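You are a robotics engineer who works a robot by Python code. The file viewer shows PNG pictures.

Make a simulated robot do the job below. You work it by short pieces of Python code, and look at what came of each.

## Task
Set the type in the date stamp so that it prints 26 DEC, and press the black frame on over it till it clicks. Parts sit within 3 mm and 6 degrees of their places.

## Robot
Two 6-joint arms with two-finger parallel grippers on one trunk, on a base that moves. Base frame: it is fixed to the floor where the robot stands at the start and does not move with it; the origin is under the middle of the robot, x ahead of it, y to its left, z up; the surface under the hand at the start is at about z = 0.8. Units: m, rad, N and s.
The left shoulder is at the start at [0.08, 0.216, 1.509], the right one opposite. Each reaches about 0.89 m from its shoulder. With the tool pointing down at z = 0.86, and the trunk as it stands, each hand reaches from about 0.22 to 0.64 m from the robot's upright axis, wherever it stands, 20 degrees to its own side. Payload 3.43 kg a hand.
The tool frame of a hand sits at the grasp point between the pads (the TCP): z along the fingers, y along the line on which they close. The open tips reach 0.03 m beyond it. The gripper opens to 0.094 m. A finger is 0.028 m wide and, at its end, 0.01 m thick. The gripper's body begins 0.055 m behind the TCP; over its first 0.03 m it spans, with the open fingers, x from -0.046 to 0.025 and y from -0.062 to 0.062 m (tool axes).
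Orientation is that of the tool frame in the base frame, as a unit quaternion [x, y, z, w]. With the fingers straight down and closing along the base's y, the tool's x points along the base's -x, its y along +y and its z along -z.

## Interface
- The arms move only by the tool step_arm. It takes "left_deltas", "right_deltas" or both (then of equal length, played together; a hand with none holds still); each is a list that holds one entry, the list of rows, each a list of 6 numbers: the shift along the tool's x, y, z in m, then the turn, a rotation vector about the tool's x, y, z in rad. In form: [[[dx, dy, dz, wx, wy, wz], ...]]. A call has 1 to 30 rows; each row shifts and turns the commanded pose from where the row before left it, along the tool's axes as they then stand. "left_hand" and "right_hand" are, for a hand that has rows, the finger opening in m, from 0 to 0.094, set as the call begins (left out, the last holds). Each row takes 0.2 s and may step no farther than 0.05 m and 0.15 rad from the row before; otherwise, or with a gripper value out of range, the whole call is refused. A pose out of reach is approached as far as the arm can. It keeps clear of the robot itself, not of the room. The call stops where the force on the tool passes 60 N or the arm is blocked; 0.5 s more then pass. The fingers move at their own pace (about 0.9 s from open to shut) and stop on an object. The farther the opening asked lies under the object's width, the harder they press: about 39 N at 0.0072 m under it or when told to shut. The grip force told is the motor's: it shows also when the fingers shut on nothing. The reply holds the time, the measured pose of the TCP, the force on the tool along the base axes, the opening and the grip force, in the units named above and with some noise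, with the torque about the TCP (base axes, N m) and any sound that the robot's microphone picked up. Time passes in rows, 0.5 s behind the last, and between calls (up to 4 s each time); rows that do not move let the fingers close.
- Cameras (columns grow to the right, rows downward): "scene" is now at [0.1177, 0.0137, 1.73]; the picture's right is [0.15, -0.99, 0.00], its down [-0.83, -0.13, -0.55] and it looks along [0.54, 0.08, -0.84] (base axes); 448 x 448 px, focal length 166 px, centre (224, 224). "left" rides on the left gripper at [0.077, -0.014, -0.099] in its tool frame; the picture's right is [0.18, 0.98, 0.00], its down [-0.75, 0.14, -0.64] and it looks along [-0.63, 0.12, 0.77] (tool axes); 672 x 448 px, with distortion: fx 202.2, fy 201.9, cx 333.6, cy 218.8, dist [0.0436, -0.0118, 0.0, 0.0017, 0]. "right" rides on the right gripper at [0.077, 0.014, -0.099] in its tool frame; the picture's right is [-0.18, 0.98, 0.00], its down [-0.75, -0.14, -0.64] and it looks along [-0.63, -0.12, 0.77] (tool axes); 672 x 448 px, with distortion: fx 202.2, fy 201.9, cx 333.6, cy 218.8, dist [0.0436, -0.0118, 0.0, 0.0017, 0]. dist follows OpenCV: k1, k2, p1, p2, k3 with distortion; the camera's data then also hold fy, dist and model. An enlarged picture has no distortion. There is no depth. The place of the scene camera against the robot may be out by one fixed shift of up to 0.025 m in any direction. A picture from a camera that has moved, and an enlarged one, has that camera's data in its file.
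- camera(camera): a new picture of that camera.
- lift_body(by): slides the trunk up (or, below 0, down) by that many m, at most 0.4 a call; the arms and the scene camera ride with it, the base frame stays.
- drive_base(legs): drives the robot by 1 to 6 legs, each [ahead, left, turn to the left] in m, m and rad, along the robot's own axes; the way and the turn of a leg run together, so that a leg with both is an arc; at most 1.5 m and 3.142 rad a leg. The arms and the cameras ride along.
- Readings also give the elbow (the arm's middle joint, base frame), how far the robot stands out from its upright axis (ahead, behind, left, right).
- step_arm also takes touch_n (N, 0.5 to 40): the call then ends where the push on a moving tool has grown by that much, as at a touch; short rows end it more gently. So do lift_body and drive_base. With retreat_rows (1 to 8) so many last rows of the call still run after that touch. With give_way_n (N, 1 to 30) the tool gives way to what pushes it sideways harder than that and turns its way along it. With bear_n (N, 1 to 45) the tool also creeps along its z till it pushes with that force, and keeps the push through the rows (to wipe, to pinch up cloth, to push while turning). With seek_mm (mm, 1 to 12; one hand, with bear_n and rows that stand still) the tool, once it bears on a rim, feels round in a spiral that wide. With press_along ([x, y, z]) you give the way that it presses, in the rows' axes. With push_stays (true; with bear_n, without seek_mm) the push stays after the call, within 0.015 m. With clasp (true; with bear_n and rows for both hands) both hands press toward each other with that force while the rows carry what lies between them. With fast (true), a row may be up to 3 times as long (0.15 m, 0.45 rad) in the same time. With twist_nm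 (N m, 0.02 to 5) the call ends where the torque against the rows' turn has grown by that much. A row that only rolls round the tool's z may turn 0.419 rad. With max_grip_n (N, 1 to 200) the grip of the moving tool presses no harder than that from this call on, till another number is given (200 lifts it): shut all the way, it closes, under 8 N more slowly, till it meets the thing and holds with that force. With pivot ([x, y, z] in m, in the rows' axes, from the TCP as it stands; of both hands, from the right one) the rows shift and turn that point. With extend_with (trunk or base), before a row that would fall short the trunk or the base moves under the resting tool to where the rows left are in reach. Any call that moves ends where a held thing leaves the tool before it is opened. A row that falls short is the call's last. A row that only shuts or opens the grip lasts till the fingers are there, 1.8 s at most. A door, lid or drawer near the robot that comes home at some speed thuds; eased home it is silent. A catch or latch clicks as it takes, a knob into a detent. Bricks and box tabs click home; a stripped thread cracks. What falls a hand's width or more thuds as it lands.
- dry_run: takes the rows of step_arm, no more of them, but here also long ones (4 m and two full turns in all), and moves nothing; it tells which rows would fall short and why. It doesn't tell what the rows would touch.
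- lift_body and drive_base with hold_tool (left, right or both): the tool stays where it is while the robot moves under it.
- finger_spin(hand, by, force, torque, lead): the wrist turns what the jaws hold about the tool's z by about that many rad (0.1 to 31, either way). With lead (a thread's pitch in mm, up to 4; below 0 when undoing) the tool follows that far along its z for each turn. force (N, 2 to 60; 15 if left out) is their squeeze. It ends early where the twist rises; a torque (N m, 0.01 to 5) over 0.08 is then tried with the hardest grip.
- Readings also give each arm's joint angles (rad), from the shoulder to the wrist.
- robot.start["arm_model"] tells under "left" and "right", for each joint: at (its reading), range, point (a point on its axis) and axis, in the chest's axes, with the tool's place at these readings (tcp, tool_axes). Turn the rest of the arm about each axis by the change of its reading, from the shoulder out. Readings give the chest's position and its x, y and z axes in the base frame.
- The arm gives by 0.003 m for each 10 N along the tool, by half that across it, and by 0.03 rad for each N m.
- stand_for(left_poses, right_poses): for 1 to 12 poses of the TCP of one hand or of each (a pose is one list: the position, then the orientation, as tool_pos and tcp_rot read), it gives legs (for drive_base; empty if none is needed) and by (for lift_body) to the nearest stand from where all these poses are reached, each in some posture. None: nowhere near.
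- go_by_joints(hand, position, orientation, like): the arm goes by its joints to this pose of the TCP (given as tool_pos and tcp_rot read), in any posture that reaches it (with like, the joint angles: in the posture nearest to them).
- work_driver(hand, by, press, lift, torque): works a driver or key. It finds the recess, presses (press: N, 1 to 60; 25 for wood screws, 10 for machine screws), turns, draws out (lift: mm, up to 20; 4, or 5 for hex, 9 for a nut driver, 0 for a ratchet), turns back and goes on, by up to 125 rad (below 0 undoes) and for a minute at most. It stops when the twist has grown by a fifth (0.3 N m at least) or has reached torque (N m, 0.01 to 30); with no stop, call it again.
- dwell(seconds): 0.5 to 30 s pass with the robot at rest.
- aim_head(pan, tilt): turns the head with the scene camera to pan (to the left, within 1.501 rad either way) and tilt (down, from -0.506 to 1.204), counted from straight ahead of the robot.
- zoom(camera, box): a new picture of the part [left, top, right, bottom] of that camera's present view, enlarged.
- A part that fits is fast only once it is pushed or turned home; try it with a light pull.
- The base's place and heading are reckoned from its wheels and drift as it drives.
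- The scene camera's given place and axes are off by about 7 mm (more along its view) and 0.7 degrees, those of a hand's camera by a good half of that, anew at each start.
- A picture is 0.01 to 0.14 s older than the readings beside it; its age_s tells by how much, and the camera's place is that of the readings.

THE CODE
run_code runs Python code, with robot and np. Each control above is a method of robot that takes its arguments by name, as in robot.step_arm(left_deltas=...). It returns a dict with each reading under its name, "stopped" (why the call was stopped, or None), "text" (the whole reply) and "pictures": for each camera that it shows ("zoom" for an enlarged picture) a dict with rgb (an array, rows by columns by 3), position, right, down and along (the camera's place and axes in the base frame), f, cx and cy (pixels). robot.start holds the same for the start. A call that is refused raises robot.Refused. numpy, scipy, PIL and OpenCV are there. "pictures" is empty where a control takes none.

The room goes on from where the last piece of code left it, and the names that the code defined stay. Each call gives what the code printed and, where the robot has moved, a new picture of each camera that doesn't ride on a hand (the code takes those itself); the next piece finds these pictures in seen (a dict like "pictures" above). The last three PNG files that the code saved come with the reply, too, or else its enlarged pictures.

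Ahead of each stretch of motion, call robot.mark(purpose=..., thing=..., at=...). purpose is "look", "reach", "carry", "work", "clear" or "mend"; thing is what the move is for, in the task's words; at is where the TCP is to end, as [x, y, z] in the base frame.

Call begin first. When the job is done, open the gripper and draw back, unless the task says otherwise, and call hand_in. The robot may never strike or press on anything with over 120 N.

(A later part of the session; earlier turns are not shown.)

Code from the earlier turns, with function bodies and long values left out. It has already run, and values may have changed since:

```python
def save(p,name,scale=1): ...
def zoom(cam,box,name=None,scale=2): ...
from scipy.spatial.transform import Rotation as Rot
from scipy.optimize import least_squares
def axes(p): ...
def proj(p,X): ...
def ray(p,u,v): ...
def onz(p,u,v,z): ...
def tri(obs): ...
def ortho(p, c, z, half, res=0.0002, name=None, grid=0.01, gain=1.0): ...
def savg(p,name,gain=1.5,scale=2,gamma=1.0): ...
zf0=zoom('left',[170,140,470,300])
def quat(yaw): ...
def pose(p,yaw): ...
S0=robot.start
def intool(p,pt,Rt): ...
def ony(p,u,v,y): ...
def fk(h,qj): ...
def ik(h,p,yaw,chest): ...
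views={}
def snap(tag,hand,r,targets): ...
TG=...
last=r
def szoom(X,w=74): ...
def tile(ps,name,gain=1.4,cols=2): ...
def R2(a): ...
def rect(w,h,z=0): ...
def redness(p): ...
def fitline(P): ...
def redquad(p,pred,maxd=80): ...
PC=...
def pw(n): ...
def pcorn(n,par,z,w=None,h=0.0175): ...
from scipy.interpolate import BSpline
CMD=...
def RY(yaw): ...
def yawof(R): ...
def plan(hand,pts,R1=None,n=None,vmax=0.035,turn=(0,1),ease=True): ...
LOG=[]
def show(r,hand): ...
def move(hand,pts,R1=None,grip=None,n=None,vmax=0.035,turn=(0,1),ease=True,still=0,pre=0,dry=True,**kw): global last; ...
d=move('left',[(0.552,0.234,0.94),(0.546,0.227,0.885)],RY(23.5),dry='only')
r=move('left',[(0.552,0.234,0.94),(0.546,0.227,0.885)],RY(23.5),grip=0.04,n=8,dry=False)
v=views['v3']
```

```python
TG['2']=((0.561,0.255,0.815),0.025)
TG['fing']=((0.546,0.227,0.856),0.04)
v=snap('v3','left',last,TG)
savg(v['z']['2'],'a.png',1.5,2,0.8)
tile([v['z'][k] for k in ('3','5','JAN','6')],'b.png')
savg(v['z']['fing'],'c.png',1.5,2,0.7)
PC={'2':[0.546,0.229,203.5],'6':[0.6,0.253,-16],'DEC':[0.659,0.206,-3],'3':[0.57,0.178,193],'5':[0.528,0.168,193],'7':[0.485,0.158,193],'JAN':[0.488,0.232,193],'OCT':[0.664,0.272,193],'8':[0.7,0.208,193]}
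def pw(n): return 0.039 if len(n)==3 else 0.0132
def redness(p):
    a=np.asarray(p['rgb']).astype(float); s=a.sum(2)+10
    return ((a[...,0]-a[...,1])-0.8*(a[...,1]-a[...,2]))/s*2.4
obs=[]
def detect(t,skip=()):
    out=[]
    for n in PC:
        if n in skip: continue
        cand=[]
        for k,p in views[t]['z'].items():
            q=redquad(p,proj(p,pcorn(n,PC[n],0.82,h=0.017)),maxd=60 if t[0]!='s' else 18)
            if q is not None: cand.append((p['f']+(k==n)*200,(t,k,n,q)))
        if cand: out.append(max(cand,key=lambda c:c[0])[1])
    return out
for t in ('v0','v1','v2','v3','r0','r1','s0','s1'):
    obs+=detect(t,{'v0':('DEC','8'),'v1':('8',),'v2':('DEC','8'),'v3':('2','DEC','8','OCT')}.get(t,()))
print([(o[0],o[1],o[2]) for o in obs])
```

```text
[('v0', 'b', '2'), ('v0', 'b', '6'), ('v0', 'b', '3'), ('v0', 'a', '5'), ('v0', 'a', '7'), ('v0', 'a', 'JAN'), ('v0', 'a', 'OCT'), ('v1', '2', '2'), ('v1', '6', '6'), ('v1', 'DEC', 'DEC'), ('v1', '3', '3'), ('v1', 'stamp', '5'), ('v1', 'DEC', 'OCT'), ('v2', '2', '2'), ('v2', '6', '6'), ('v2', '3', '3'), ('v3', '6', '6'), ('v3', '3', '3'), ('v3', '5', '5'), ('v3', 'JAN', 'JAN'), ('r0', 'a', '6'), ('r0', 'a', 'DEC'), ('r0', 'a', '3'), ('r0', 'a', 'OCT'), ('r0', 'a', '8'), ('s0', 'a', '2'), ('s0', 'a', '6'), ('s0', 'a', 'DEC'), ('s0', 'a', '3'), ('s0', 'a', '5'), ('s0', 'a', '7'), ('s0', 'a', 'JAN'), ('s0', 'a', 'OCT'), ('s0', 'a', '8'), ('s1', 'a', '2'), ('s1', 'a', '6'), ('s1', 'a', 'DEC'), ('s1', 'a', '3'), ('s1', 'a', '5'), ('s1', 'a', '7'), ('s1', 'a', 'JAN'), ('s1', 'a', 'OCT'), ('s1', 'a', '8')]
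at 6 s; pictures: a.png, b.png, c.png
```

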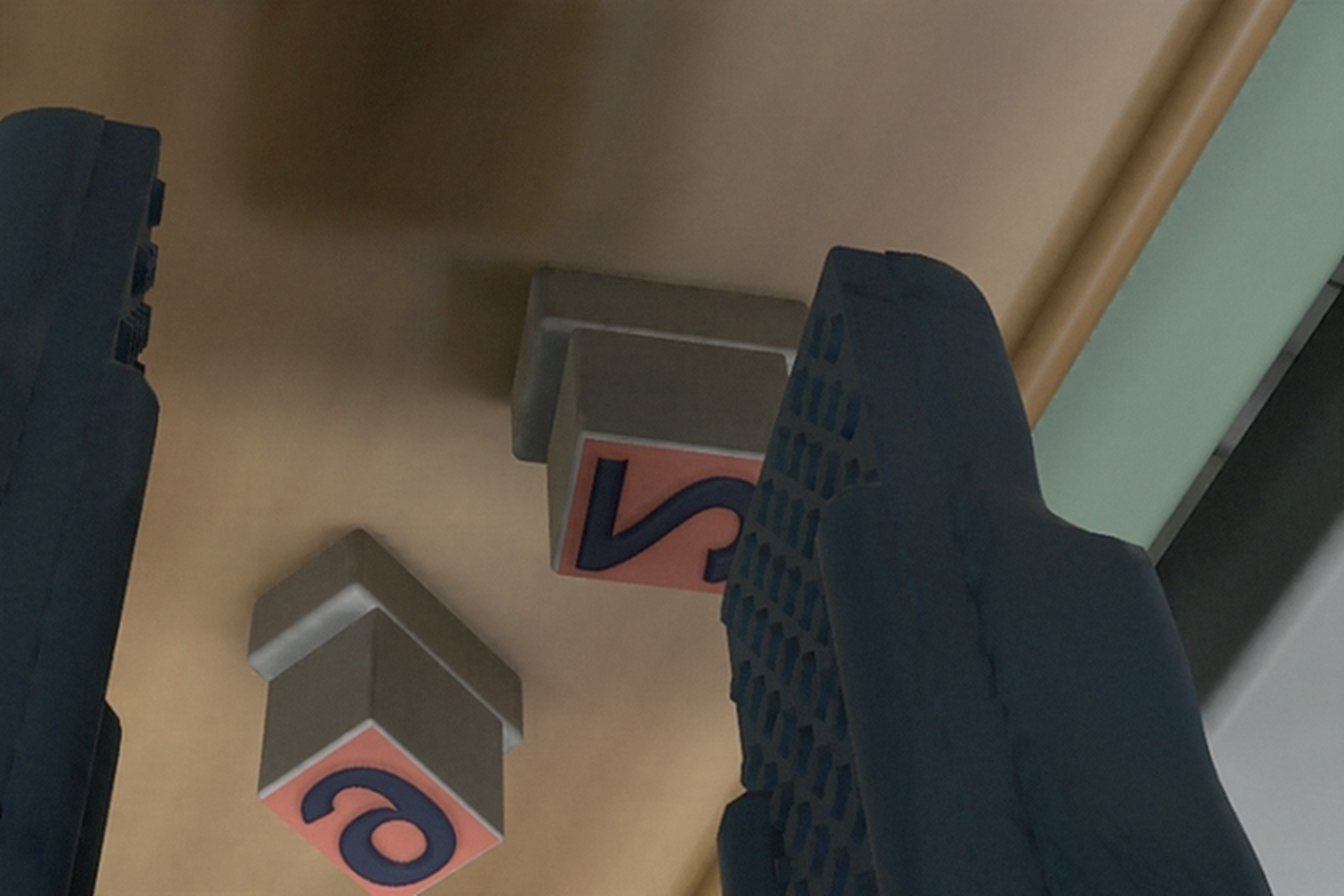

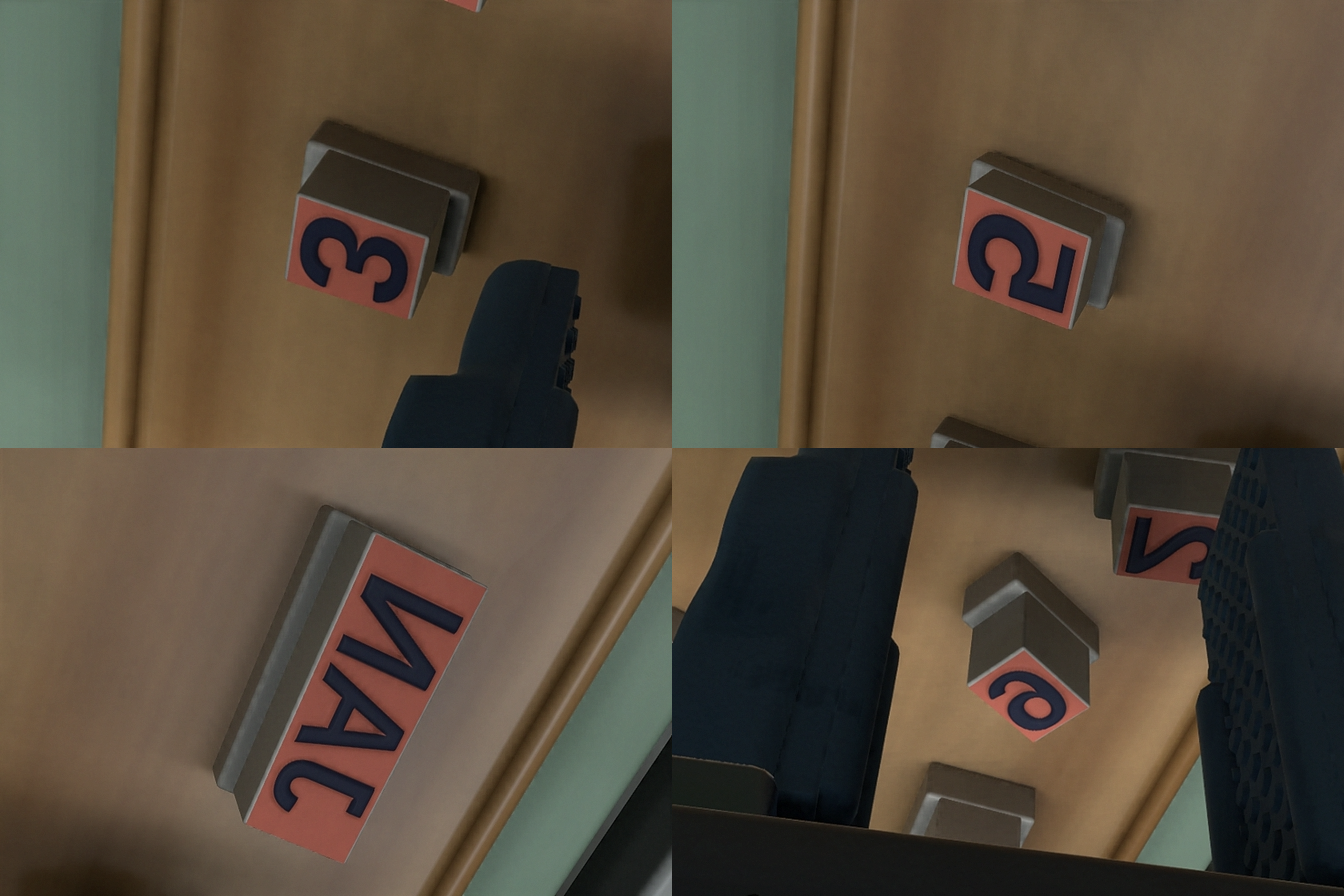

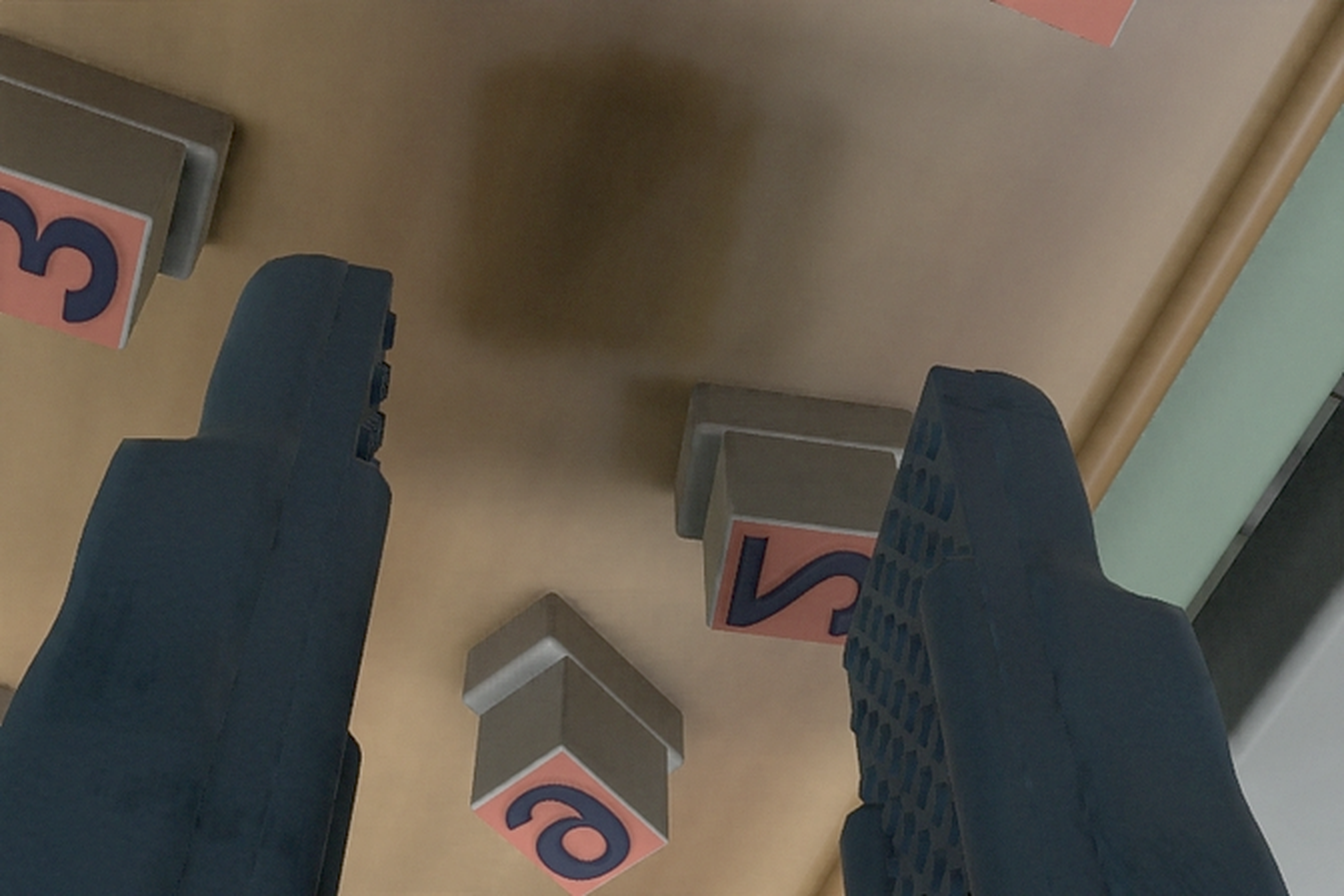

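```python
views['v0']['r']=S0; views['r0']['r']=S0; views['v0']['z']['fing']=zf0
def orth(M): U,S,Vt=np.linalg.svd(M); return U@Vt
MN={'left':(np.array([0.077,-0.014,-0.099]),orth(np.array([[0.1835,0.983,0],[-0.7537,0.1407,-0.642],[-0.631,0.1178,0.7667]]))),
    'right':(np.array([0.077,0.014,-0.099]),orth(np.array([[-0.1835,0.983,0],[-0.7537,-0.1407,-0.642],[-0.631,-0.1178,0.7667]])))}
def tcp_prior(t):
    v=views[t]
    if 'tp' not in v:
        h=v['hand']; Rc=axes(v['full']).T@MN[h][1]; pc=v['full']['position']-Rc@MN[h][0]
        Rr=Rot.from_quat(v['r'][h+'_tcp_rot']).as_matrix(); pr=np.array(v['r'][h+'_tool_pos'])
        pf,Rf=fk(h,v['r'][h+'_joint angles']); Rch=np.array(v['r']['chest axes']).T; pf=Rch@pf+np.array(v['r']['chest position']); Rf=Rch@Rf
        v['tp']=((pc+pr+pf)/3,orth(Rc+Rr+2*Rf)); v['dbg']=(pc,pr,pf,[Rot.from_matrix(R@v['tp'][1].T).as_rotvec() for R in (Rc,Rr,Rf)])
    return v['tp']
for t in ('v0','v1','v2','v3','r0','r1','r2'): tcp_prior(t); print(t,*views[t]['dbg'])
P={};PR={}
def addp(k,val,sig=None):
    P[k]=np.atleast_1d(np.array(val,float))
    if sig is not None: PR[k]=(P[k].copy(),np.ones_like(P[k])*np.array(sig,float))
for h in ('left','right'): addp('m_'+h,np.zeros(6),[.0025]*3+[.005]*3); addp('f_'+h,[0],[0.002])
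addp('m_scene',np.zeros(6),[.012]*3+[.01]*3); addp('f_scene',[0],[0.003]); addp('drift',np.zeros(3),[.002,.002,.003])
def mount(h,P): m=P['m_'+h]; return MN[h][0]+m[:3], MN[h][1]@Rot.from_rotvec(m[3:]).as_matrix().T
def tcp(t,P):
    p,R=tcp_prior(t); d=P.get('d_'+t,np.zeros(6)); return p+d[:3],Rot.from_rotvec(d[3:]).as_matrix()@R
def campose(t,P):
    v=views[t];h=v['hand']
    if h=='scene':
        d=P.get('d_'+t,np.zeros(6))+P['m_scene']; c=v['full']['position']+d[:3]; A=axes(v['full'])@Rot.from_rotvec(d[3:]).as_matrix().T
    else:
        p,R=tcp(t,P); mc,mA=mount(h,P); c=p+R@mc; A=mA@R.T
    if t in('v0','r0','s0'):
        D=R2(np.degrees(P['drift'][2])); c=D@c+np.r_[P['drift'][:2],0]; A=A@D.T
    return c,A
def cam(t,k,P_=None,tool=False):
    P_=P_ or P; v=views[t]; p=dict(v['full'] if k=='full' else v['z'][k]); c,A=mount(v['hand'],P_) if tool else campose(t,P_)
    p['position']=c;p['right'],p['down'],p['along']=A; s=1+P_['f_'+v['hand']][0]; p['f']=p['f']*s
    if 'fy' in p: p['fy']*=s
    return p
def addview(t): addp('d_'+t,np.zeros(6),[.0005]*3+[.0008]*3)
for t in views: addview(t)
for n in PC: addp('p_'+n,PC[n])
addp('ztop',0.82); addp('red',[0.0132,0.039,0.017]); addp('fin',[0.0125,0.0005,0.030],[0.002,0.001,0.0007])
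TERMS={}
def t_red(P):
    return np.concatenate([((proj(cam(t,k,P),pcorn(n,P['p_'+n],P['ztop'][0],P['red'][int(len(n)==3)],P['red'][2]))-q)/0.6).ravel() for t,k,n,q in obs])
FO=[('v0','fing',1,-1,.094,(433,167),1),('v0','fing',1,1,.094,(1020,269),1),('v0','fing',-1,-1,.094,(436,312),4),('v0','fing',-1,1,.094,(966,400),2),('v3','fing',1,-1,.04,(393,270),1),('v3','fing',1,1,.04,(932,365),1),('v3','fing',-1,1,.04,(846,655),6)]
def t_fin(P):
    f=P['fin']; return np.concatenate([(proj(cam(t,k,P,True),[sx*f[0],sy*(o/2+f[1]),f[2]])[0]-np.array(uv)/2)/s for t,k,sx,sy,o,uv,s in FO])
TERMS['red']=t_red;TERMS['fin']=t_fin
def solve(keys=None,terms=None,quiet=False,pr=None):
    keys=list(keys or P); terms=terms or list(TERMS); sz=np.cumsum([0]+[len(P[k]) for k in keys])
    def un(x):
        Q=dict(P); Q.update({k:x[sz[i]:sz[i+1]] for i,k in enumerate(keys)}); return Q
    def f(x):
        Q=un(x); return np.concatenate([TERMS[t](Q) for t in terms]+[(Q[k]-PR[k][0])/PR[k][1] for k in keys if k in PR])
    s=least_squares(f,np.concatenate([P[k] for k in keys]),x_scale='jac',loss='soft_l1',f_scale=2.5,max_nfev=25)
    P.update(un(s.x)); sd=un(np.sqrt(np.abs(np.diag(np.linalg.pinv(s.jac.T@s.jac,rcond=1e-18)))))
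    if not quiet:
        print({t:round(float(np.sqrt(np.mean(TERMS[t](P)**2))),2) for t in terms})
        for k in (pr or keys): print(k,np.array2string(P[k],precision=5),'+-',np.array2string(sd[k],precision=4))
solve()
```

```text
v0 [0.5392 0.3169 1.0783] [0.5401 0.3176 1.0782] [0.5404 0.316  1.0786] [array([0.0006, 0.0006, 0.0008]), array([-0.0002, -0.0002, -0.0003]), array([-0.0002, -0.0002, -0.0002])]
v1 [0.6122 0.3168 1.0766] [0.6126 0.317  1.0775] [0.6119 0.3172 1.0776] [array([-0.0008, -0.0004, -0.0007]), array([0.0003, 0.001 , 0.0005]), array([ 0.0002, -0.0003,  0.0001])]
v2 [0.6124 0.3181 0.9887] [0.6129 0.3169 0.9874] [0.6122 0.3167 0.9896] [array([ 0.0006,  0.0011, -0.0004]), array([-0.0005,  0.001 ,  0.0004]), array([-0.    , -0.0011,  0.    ])]
v3 [0.5447 0.2257 0.8846] [0.5461 0.2267 0.8833] [0.5452 0.2263 0.8848] [array([-0.0006,  0.0013, -0.0002]), array([-0.0007, -0.001 ,  0.0006]), array([ 0.0007, -0.0002, -0.0002])]
r0 [ 0.6321 -0.0876  1.1019] [ 0.6322 -0.0884  1.1013] [ 0.6315 -0.0878  1.1018] [array([-0.0009,  0.0004, -0.0003]), array([ 0.0017, -0.0014,  0.0014]), array([-0.0004,  0.0005, -0.0006])]
r1 [ 0.7044 -0.0869  1.1009] [ 0.7033 -0.0879  1.1019] [ 0.7026 -0.0867  1.1   ] [array([ 0.0002, -0.0009,  0.0002]), array([ 0.0016, -0.0014,  0.0016]), array([-0.0009,  0.0012, -0.0009])]
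r2 [ 0.7019 -0.087   1.013 ] [ 0.7021 -0.0882  1.0111] [ 0.702  -0.0874  1.0124] [array([ 0.    , -0.0003, -0.001 ]), array([ 0.0013, -0.0011,  0.002 ]), array([-0.0007,  0.0007, -0.0005])]
{'red': 2.63, 'fin': 0.36}
m_left [ 0.00294  0.00062 -0.00599 -0.00128 -0.00319 -0.00179] +- [0.0007 0.0004 0.0011 0.0018 0.0015 0.0024]
f_left [-0.] +- [0.0018]
m_right [-0.00328 -0.00147  0.00166 -0.00656 -0.00239  0.00623] +- [0.0017 0.0015 0.0017 0.0033 0.003  0.0028]
f_right [0.00016] +- [0.0019]
m_scene [ 0.00131  0.00776 -0.01631 -0.00518 -0.00381  0.01512] +- [0.003  0.0034 0.0039 0.0037 0.0034 0.0027]
f_scene [0.0002] +- [0.0029]
drift [ 0.00037  0.00034 -0.00067] +- [0.0006 0.0008 0.001 ]
d_v1 [ 0.0002   0.00002  0.00028  0.00008 -0.00021 -0.00012] +- [0.0004 0.0004 0.0004 0.0008 0.0008 0.0006]
d_r1 [-0.  0. -0.  0.  0.  0.] +- [0.0005 0.0005 0.0005 0.0008 0.0008 0.0008]
d_v2 [-0.00039 -0.00018  0.00022 -0.00025  0.00018  0.00004] +- [0.0003 0.0003 0.0003 0.0008 0.0008 0.0006]
d_r2 [ 0. -0. -0. -0. -0. -0.] +- [0.0005 0.0005 0.0005 0.0008 0.0008 0.0008]
d_v0 [-0.00003  0.00013 -0.00028  0.00007  0.00009  0.     ] +- [0.0005 0.0005 0.0004 0.0008 0.0008 0.0007]
d_r0 [ 0.00012 -0.00006 -0.00006  0.00016 -0.00004 -0.00014] +- [0.0005 0.0005 0.0005 0.0008 0.0008 0.0008]
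d_s0 [-0.00007 -0.00005 -0.00005 -0.00015  0.00015 -0.00004] +- [0.0005 0.0005 0.0005 0.0007 0.0007 0.0007]
d_s1 [ 0.00007  0.00007  0.00002  0.00012 -0.00018  0.00012] +- [0.0005 0.0005 0.0005 0.0007 0.0007 0.0007]
d_v3 [ 0.00009  0.00008 -0.00012  0.00022 -0.00007  0.00003] +- [0.0004 0.0004 0.0004 0.0008 0.0008 0.0006]
p_2 [  0.54408   0.22914 203.82813] +- [0.0007 0.0004 0.2102]
p_6 [  0.59852   0.25304 -16.14858] +- [0.0007 0.0004 0.2174]
p_DEC [ 0.65716  0.20569 -4.19951] +- [0.0008 0.0005 0.2298]
p_3 [  0.56852   0.17908 193.25651] +- [0.0007 0.0005 0.1917]
p_5 [  0.52564   0.16896 193.39067] +- [0.0007 0.0005 0.2483]
p_7 [  0.48266   0.15893 191.85632] +- [0.0007 0.0006 0.6474]
p_JAN [  0.48611   0.23175 193.20376] +- [0.0007 0.0005 0.1777]
p_OCT [  0.66172   0.27305 193.63306] +- [0.0008 0.0005 0.2435]
p_8 [  0.69632   0.20929 193.72391] +- [0.0008 0.0006 0.8798]
ztop [0.82909] +- [0.0013]
red [0.01302 0.03903 0.017  ] +- [0.     0.0001 0.0001]
fin [0.01368 0.00061 0.03016] +- [0.0003 0.0002 0.0007]
at 6 s; pictures: none, as the robot has not moved
```

```python
def redres():
    e=t_red(P).reshape(-1,8)*0.6; return [(o[0],o[2],round(float(np.sqrt((x**2).mean())),2)) for o,x in zip(obs,e)]
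rr=redres(); print(rr)
obs=[o for o,x in zip(obs,rr) if x[2]<1.0]
solve(pr=['m_left','m_right','ztop','red','fin','p_6','p_DEC'])
zt=P['ztop'][0]
c=cam('v3','2')
a=onz(c,585/2,438/2,zt);b=onz(c,559/2,575/2,zt);e=onz(c,762/2,457/2,zt);e2=onz(c,720/2,593/2,zt)
print(a,b,e,e2,np.degrees(np.arctan2(*(e-a)[1::-1])),np.degrees(np.arctan2(*(e2-b)[1::-1])),np.degrees(np.arctan2(*(a-b)[1::-1])))
up=(e-a)/np.linalg.norm(e-a); c2=(a+b)/2+up*0.0085; print(c2)
def onplane(p,u,v,X,n): d=ray(p,u,v); return p['position']+d*((X-p['position'])@n)/(d@n)
rd=np.cross([0,0,1],up)
for uv in [(580,432),(574,328),(786,354),(543,318),(538,267),(806,300),(790,347)]:
    X=onplane(c,uv[0]/2,uv[1]/2,c2+rd*0.007,rd)-c2; print(uv,X@up,X[2])
```

```text
[('v0', '2', 0.15), ('v0', '6', 0.24), ('v0', '3', 0.13), ('v0', '5', 2.54), ('v0', '7', 1.94), ('v0', 'JAN', 0.15), ('v0', 'OCT', 0.48), ('v1', '2', 0.19), ('v1', '6', 0.23), ('v1', 'DEC', 0.14), ('v1', '3', 0.13), ('v1', '5', 2.34), ('v1', 'OCT', 0.39), ('v2', '2', 0.16), ('v2', '6', 0.13), ('v2', '3', 0.21), ('v3', '6', 0.14), ('v3', '3', 0.17), ('v3', '5', 0.2), ('v3', 'JAN', 0.07), ('r0', '6', 1.02), ('r0', 'DEC', 0.45), ('r0', '3', 0.37), ('r0', 'OCT', 1.46), ('r0', '8', 1.98), ('s0', '2', 3.09), ('s0', '6', 2.67), ('s0', 'DEC', 0.3), ('s0', '3', 0.49), ('s0', '5', 2.03), ('s0', '7', 3.03), ('s0', 'JAN', 0.18), ('s0', 'OCT', 2.12), ('s0', '8', 0.97), ('s1', '2', 3.29), ('s1', '6', 3.16), ('s1', 'DEC', 0.44), ('s1', '3', 1.33), ('s1', '5', 2.93), ('s1', '7', 2.84), ('s1', 'JAN', 0.25), ('s1', 'OCT', 2.42), ('s1', '8', 1.34)]
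{'red': 0.47, 'fin': 0.36}
m_left [ 0.00276  0.00074 -0.00571 -0.00062 -0.00271 -0.00163] +- [0.0007 0.0004 0.0011 0.0019 0.0016 0.0025]
m_right [-0.00306  0.00068  0.00016  0.0005  -0.00277  0.00625] +- [0.0019 0.0017 0.0017 0.0038 0.0037 0.0034]
ztop [0.82871] +- [0.0014]
red [0.013   0.03907 0.01701] +- [0.     0.0001 0.0001]
fin [0.01368 0.00058 0.03028] +- [0.0003 0.0002 0.0007]
p_6 [  0.59855   0.25296 -16.09762] +- [0.0007 0.0004 0.2256]
p_DEC [ 0.65724  0.20551 -4.2013 ] +- [0.0008 0.0005 0.23  ]
[0.5567 0.2451 0.8287] [0.5684 0.2508 0.8287] [0.5505 0.2575 0.8287] [0.5626 0.2627 0.8287] 116.65875878646521 116.01778266246073 -153.85995904761623
[0.5587 0.2556 0.8287]
(580, 432) -0.008906016751385137 8.796856514337037e-06
(574, 328) -0.008876767682650392 -0.015920735746613346
(786, 354) 0.00878306532903183 -0.015518972266794329
(543, 318) -0.011419927238260972 -0.0170002266279613
(538, 267) -0.011665656888826915 -0.025617954986921876
(806, 300) 0.011482817647214602 -0.025142978308680175
(790, 347) 0.009243266872913637 -0.016752787208206832
at 6 s; pictures: none, as the robot has not moved
```

```python
robot.mark(purpose="reach",thing="type piece 2",at=[0.559,0.256,0.847])
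g=np.array([0.5591,0.2561,0.8473])
r=move('left',[g+[0,0,0.034],g+[0,0,0.02],g],RY(26.4),grip=0.032,n=7,turn=(0,0.6),dry=False)
v=snap('v4','left',r,TG); savg(v['z']['2'],'a.png',1.5,2,0.75); savg(v['full'],'b.png',1.2,1.5)
```

```text
t 7.5 stopped None pos [0.5579, 0.2575, 0.8487] cmd [0.5591 0.2561 0.8473] yaw 26.35 zaxis [ 0.0034  0.0029 -1.    ] F [0.0, 0.2, -0.1] M [-0.02, -0.01, -0.02] open 0.032 grip 0.0 chest [0.0712, 0.0002, 1.4192] [-0.75, 0.09]
   >> left joints allow a turn about the tool's z of: [3.316, -2.618]
at 7 s; pictures: scene, a.png, b.png
```

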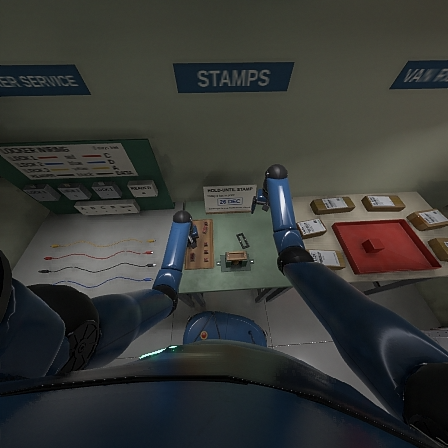

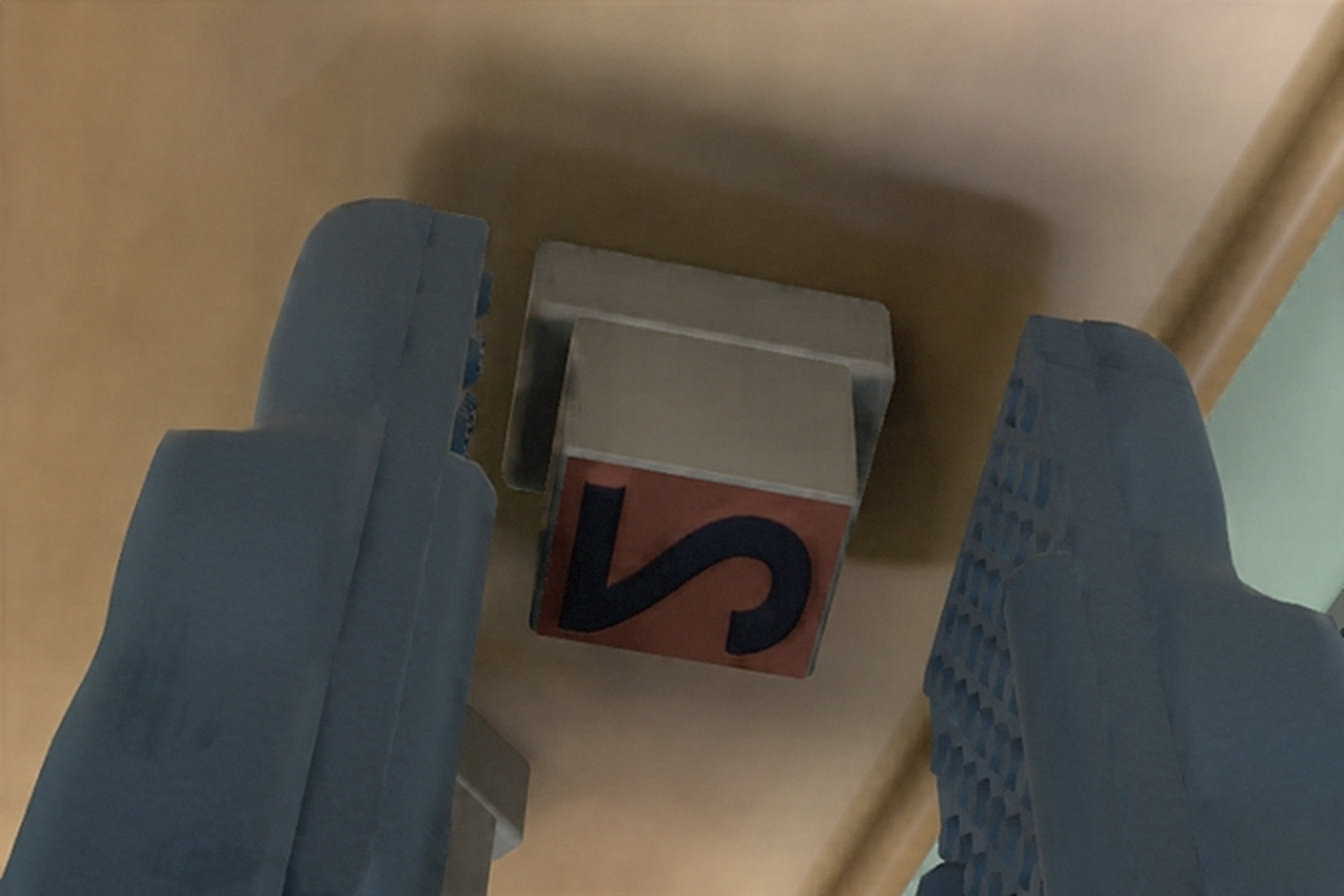

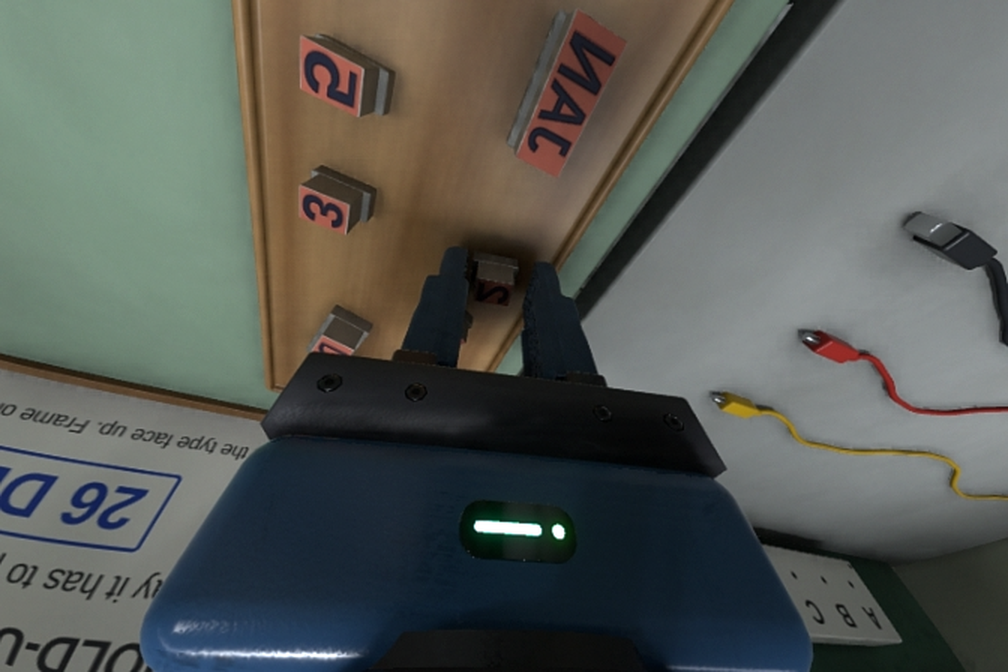

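```python
def detect(t,names):
    out=[]
    for n in names:
        cand=[]
        for k,p in views[t]['z'].items():
            if k!=n.rstrip('bs') and n.rstrip('bs') in views[t]['z']: continue
            pr_=proj(cam(t,k),pcorn(n,P['p_'+n],P['ztop'][0],P['red'][int(len(n)>=3)],P['red'][2]))
            q=redquad(p,pr_,maxd=60)
            if q is not None: cand.append((p['f'],(t,k,n,q)))
        if cand: out.append(max(cand,key=lambda c:c[0])[1])
    return out
addview('v4'); addp('p_2b',[0.5587,0.2556,206.3])
o=detect('v4',['2b','3','5','JAN']); print([(x[1],x[2]) for x in o]); obs+=o
FO+=[('v4','2',1,-1,.032,(489,221),1),('v4','2',1,1,.032,(1030,315),1)]
solve(pr=['m_left','ztop','red','fin','p_6','p_DEC','p_2b','d_v4','d_v3']); print(redres()[-4:])
p,R=tcp('v4',P); print(p,yawof(Rot.from_matrix(R)),R[:,2]); print('piece top in tool',R.T@(np.r_[P['p_2b'][:2],P['ztop']]-p))
print(views['v4']['dbg'])
for t in ('v2','v3'): p,R=tcp(t,P); print(p,yawof(Rot.from_matrix(R)),R[:,2])
```

```text
[('2', '2b'), ('3', '3'), ('5', '5'), ('JAN', 'JAN')]
{'red': 0.44, 'fin': 0.36}
m_left [ 0.00299  0.00063 -0.00592 -0.00113 -0.00288 -0.00172] +- [0.0006 0.0003 0.0011 0.0016 0.0014 0.0023]
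ztop [0.82949] +- [0.0012]
red [0.01298 0.039   0.01698] +- [0.     0.0001 0.    ]
fin [0.01371 0.00062 0.03028] +- [0.0003 0.0001 0.0007]
p_6 [  0.5983    0.2532  -16.09609] +- [0.0006 0.0004 0.2187]
p_DEC [ 0.65688  0.20586 -4.19676] +- [0.0007 0.0005 0.2232]
p_2b [  0.55884   0.25582 205.36748] +- [0.0006 0.0004 0.2534]
d_v4 [-0.00019 -0.0007  -0.00028 -0.00004  0.00007 -0.00019] +- [0.0003 0.0003 0.0004 0.0008 0.0008 0.0006]
d_v3 [ 0.00014  0.00041  0.00012  0.00028 -0.00018 -0.00012] +- [0.0003 0.0003 0.0003 0.0008 0.0008 0.0006]
[('v4', '2b', 0.1), ('v4', '3', 0.1), ('v4', '5', 0.06), ('v4', 'JAN', 0.11)]
[0.5569 0.2567 0.8485] 26.421298524762967 [ 0.0032  0.0022 -1.    ]
piece top in tool [-0.0012 -0.0017  0.019 ]
(array([0.5563, 0.2577, 0.8482]), array([0.5579, 0.2575, 0.8487]), array([0.5571, 0.2571, 0.8494]), [array([-0.0007, -0.0009,  0.0006]), array([ 0.0006, -0.0002, -0.0014]), array([0.0001, 0.0005, 0.0004])])
[0.6121 0.3172 0.9888] -0.013401123189482748 [ 0.0008  0.0003 -1.    ]
[0.5455 0.2266 0.8843] 23.276981875989186 [-0.0031  0.0026 -1.    ]
at 7 s; pictures: none, as the robot has not moved
```

```python
robot.mark(purpose="reach",thing="type piece 2",at=[0.559,0.256,0.847])
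r=move('left',[CMD['left'][0]],grip=0.0,n=1,dry=False,max_grip_n=22)
v=snap('v5','left',r,{k:TG[k] for k in ('2','3','5','JAN')}); savg(v['z']['2'],'a.png',1.5,2,0.75)
c0=cam('s0','stamp');c1=cam('v0','stamp');c2=cam('s1','stamp')
X=[]
for n,a,b,c in [('far-left in',(309,515),(694,344),(302,491)),('near-left in',(317,601),(551,117),(310,581)),('near-right in',(576,586),(101,148),(576,565)),('far-right in',(563,502),(272,370),(563,477)),('pinL',(290,548),(620,227),(282,526)),('pinR',(593,532),(92,260),(595,508))]:
    x=tri([(c0,a[0]/2,a[1]/2),(c1,b[0]/2,b[1]/2),(c2,c[0]/2,c[1]/2)]); print(n,x); X.append(x[0])
X=np.array(X); print(X[:4].mean(0),np.linalg.norm(X[0]-X[3]),np.linalg.norm(X[0]-X[1]),np.linalg.norm(X[4]-X[5]),np.degrees(np.arctan2(*(X[4]-X[5])[1::-1])))
```

```text
t 9.0 stopped None pos [0.559, 0.2554, 0.8492] cmd [0.5591 0.2561 0.8473] yaw 26.35 zaxis [ 0.0015  0.0024 -1.    ] F [0.0, -0.5, 0.9] M [-0.02, 0.02, -0.01] open 0.017 grip 23.6 chest [0.071, 0.0001, 1.4192] [-0.75, 0.09]
   >> left_mean force: [-0.07, -0.05, 0.0]
   >> right_mean force: [0.07, -0.01, -0.06]
   >> left joints allow a turn about the tool's z of: [3.316, -2.618]
far-left in (array([0.5043, 0.0469, 0.8959]), [0.05, 0.21, 0.18])
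near-left in (array([0.4801, 0.0411, 0.8961]), [0.18, 0.35, 0.17])
near-right in (array([ 0.4961, -0.0261,  0.8957]), [0.21, 0.11, 0.23])
far-right in (array([ 0.5199, -0.0202,  0.8959]), [0.19, 0.37, 0.28])
pinL (array([0.4906, 0.0502, 0.9032]), [0.13, 0.2, 0.1])
pinR (array([ 0.5091, -0.0287,  0.9032]), [0.27, 0.16, 0.14])
[0.5001 0.0104 0.8959] 0.0688739084619591 0.024918193235745612 0.08107853424442663 103.18570812000927
at 9 s; pictures: scene, a.png
```

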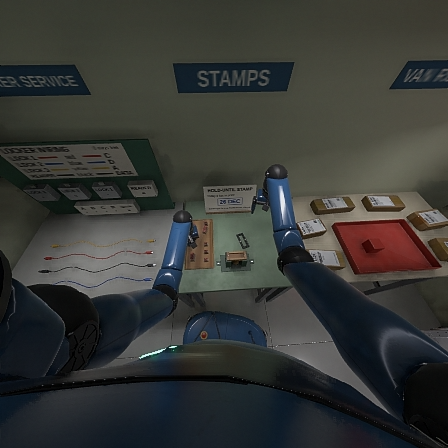

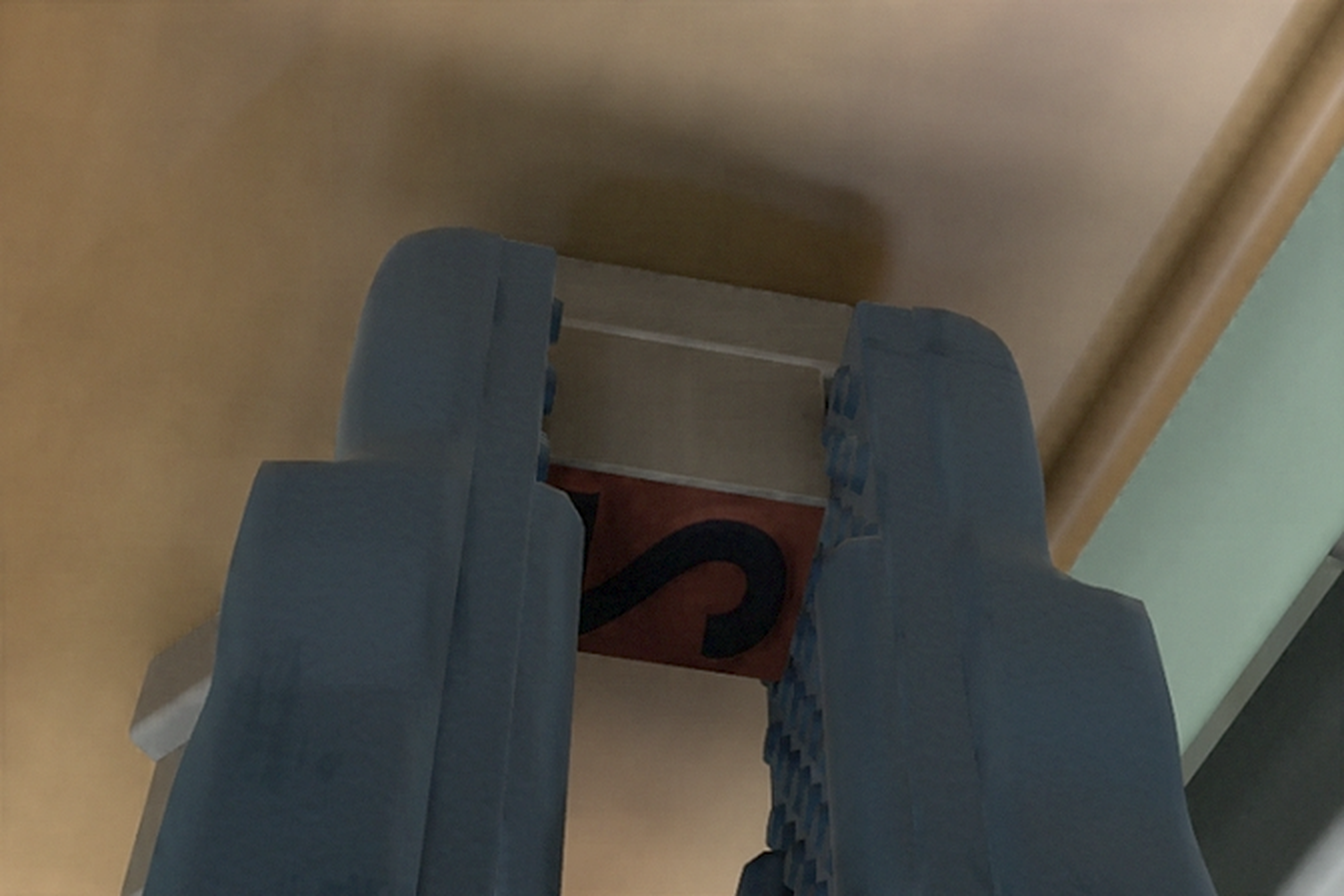

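```python
addview('v5'); o=detect('v5',['3','5','JAN']); obs+=o
solve(keys=['d_v5'],quiet=True); p,R=tcp('v5',P); print(p,yawof(Rot.from_matrix(R)),R[:,2])
ST=np.array([0.5001,0.0104,0.896]); SY=103.2
def st(a,b=0,z=0): return ST+R2(SY)@np.array([a,b,z])
h=st(-0.025); h[2]=0.957
robot.mark(purpose="carry",thing="type piece 2",at=[0.506,-0.016,0.931])
p0=CMD['left'][0]
pts=[p0+[0,0,0.07],(0.53,0.15,0.96),(0.51,0.04,0.96),h]
rows,Q,_=plan('left',pts,RY(SY-180),turn=(0.1,0.97)); print(Q)
d=move('left',pts,RY(SY-180),turn=(0.1,0.97),dry='only')
```

```text
[0.5573 0.256  0.8487] 26.402076005564602 [ 0.0017  0.0025 -1.    ]
[[ 0.5591  0.2561  0.8473]
 [ 0.5591  0.2561  0.8513]
 [ 0.5589  0.2554  0.8628]
 [ 0.5581  0.2526  0.8801]
 [ 0.5562  0.2455  0.9002]
 [ 0.5527  0.2328  0.9188]
 [ 0.5479  0.2153  0.9327]
 [ 0.5424  0.195   0.9418]
 [ 0.5369  0.1738  0.9487]
 [ 0.5317  0.1522  0.9541]
 [ 0.5269  0.1301  0.9578]
 [ 0.5224  0.1077  0.9597]
 [ 0.5182  0.0851  0.96  ]
 [ 0.5146  0.0625  0.9597]
 [ 0.5114  0.0398  0.9592]
 [ 0.5089  0.0186  0.9585]
 [ 0.5071  0.0012  0.9578]
 [ 0.5061 -0.0101  0.9572]
 [ 0.5058 -0.0139  0.957 ]]
dry: 18 rows; every row is in reach
at 9 s; pictures: scene
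```

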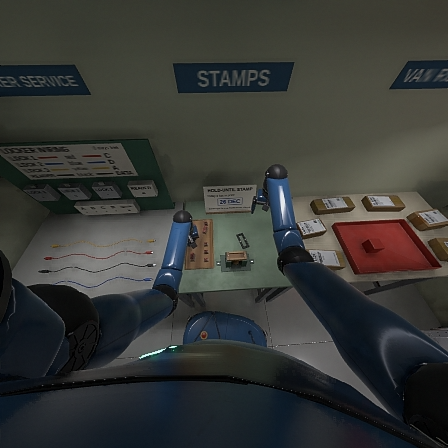

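```python
r=move('left',pts,RY(SY-180),turn=(0.1,0.97),dry=False)
def STG(): return {'stamp':(st(0),0.06),'R':(st(-0.03),0.028),'L':(st(0.033),0.028),'M':(st(0),0.028),'held':(CMD['left'][0]+[0,0,-0.03],0.02),'frame':((0.635,-0.015,0.805),0.065)}
v=snap('v6','left',r,STG()); savg(v['z']['stamp'],'a.png',1.5,2,0.75); savg(v['z']['R'],'b.png',1.5,2,0.75); savg(v['z']['L'],'c.png',1.5,2,0.75)
```

```text
t 12.9 stopped None pos [0.5033, -0.0132, 0.9568] cmd [ 0.5058 -0.0139  0.957 ] yaw -76.76 zaxis [-0.0025 -0.0031 -1.    ] F [0.0, 0.7, -0.7] M [-0.01, 0.02, 0.04] open 0.017 grip 23.2 chest [0.0712, -0.0, 1.4192] [-0.75, 0.09]
   >> left joints allow a turn about the tool's z of: [2.094, -3.665]
at 13 s; pictures: scene, a.png, b.png, c.png
```

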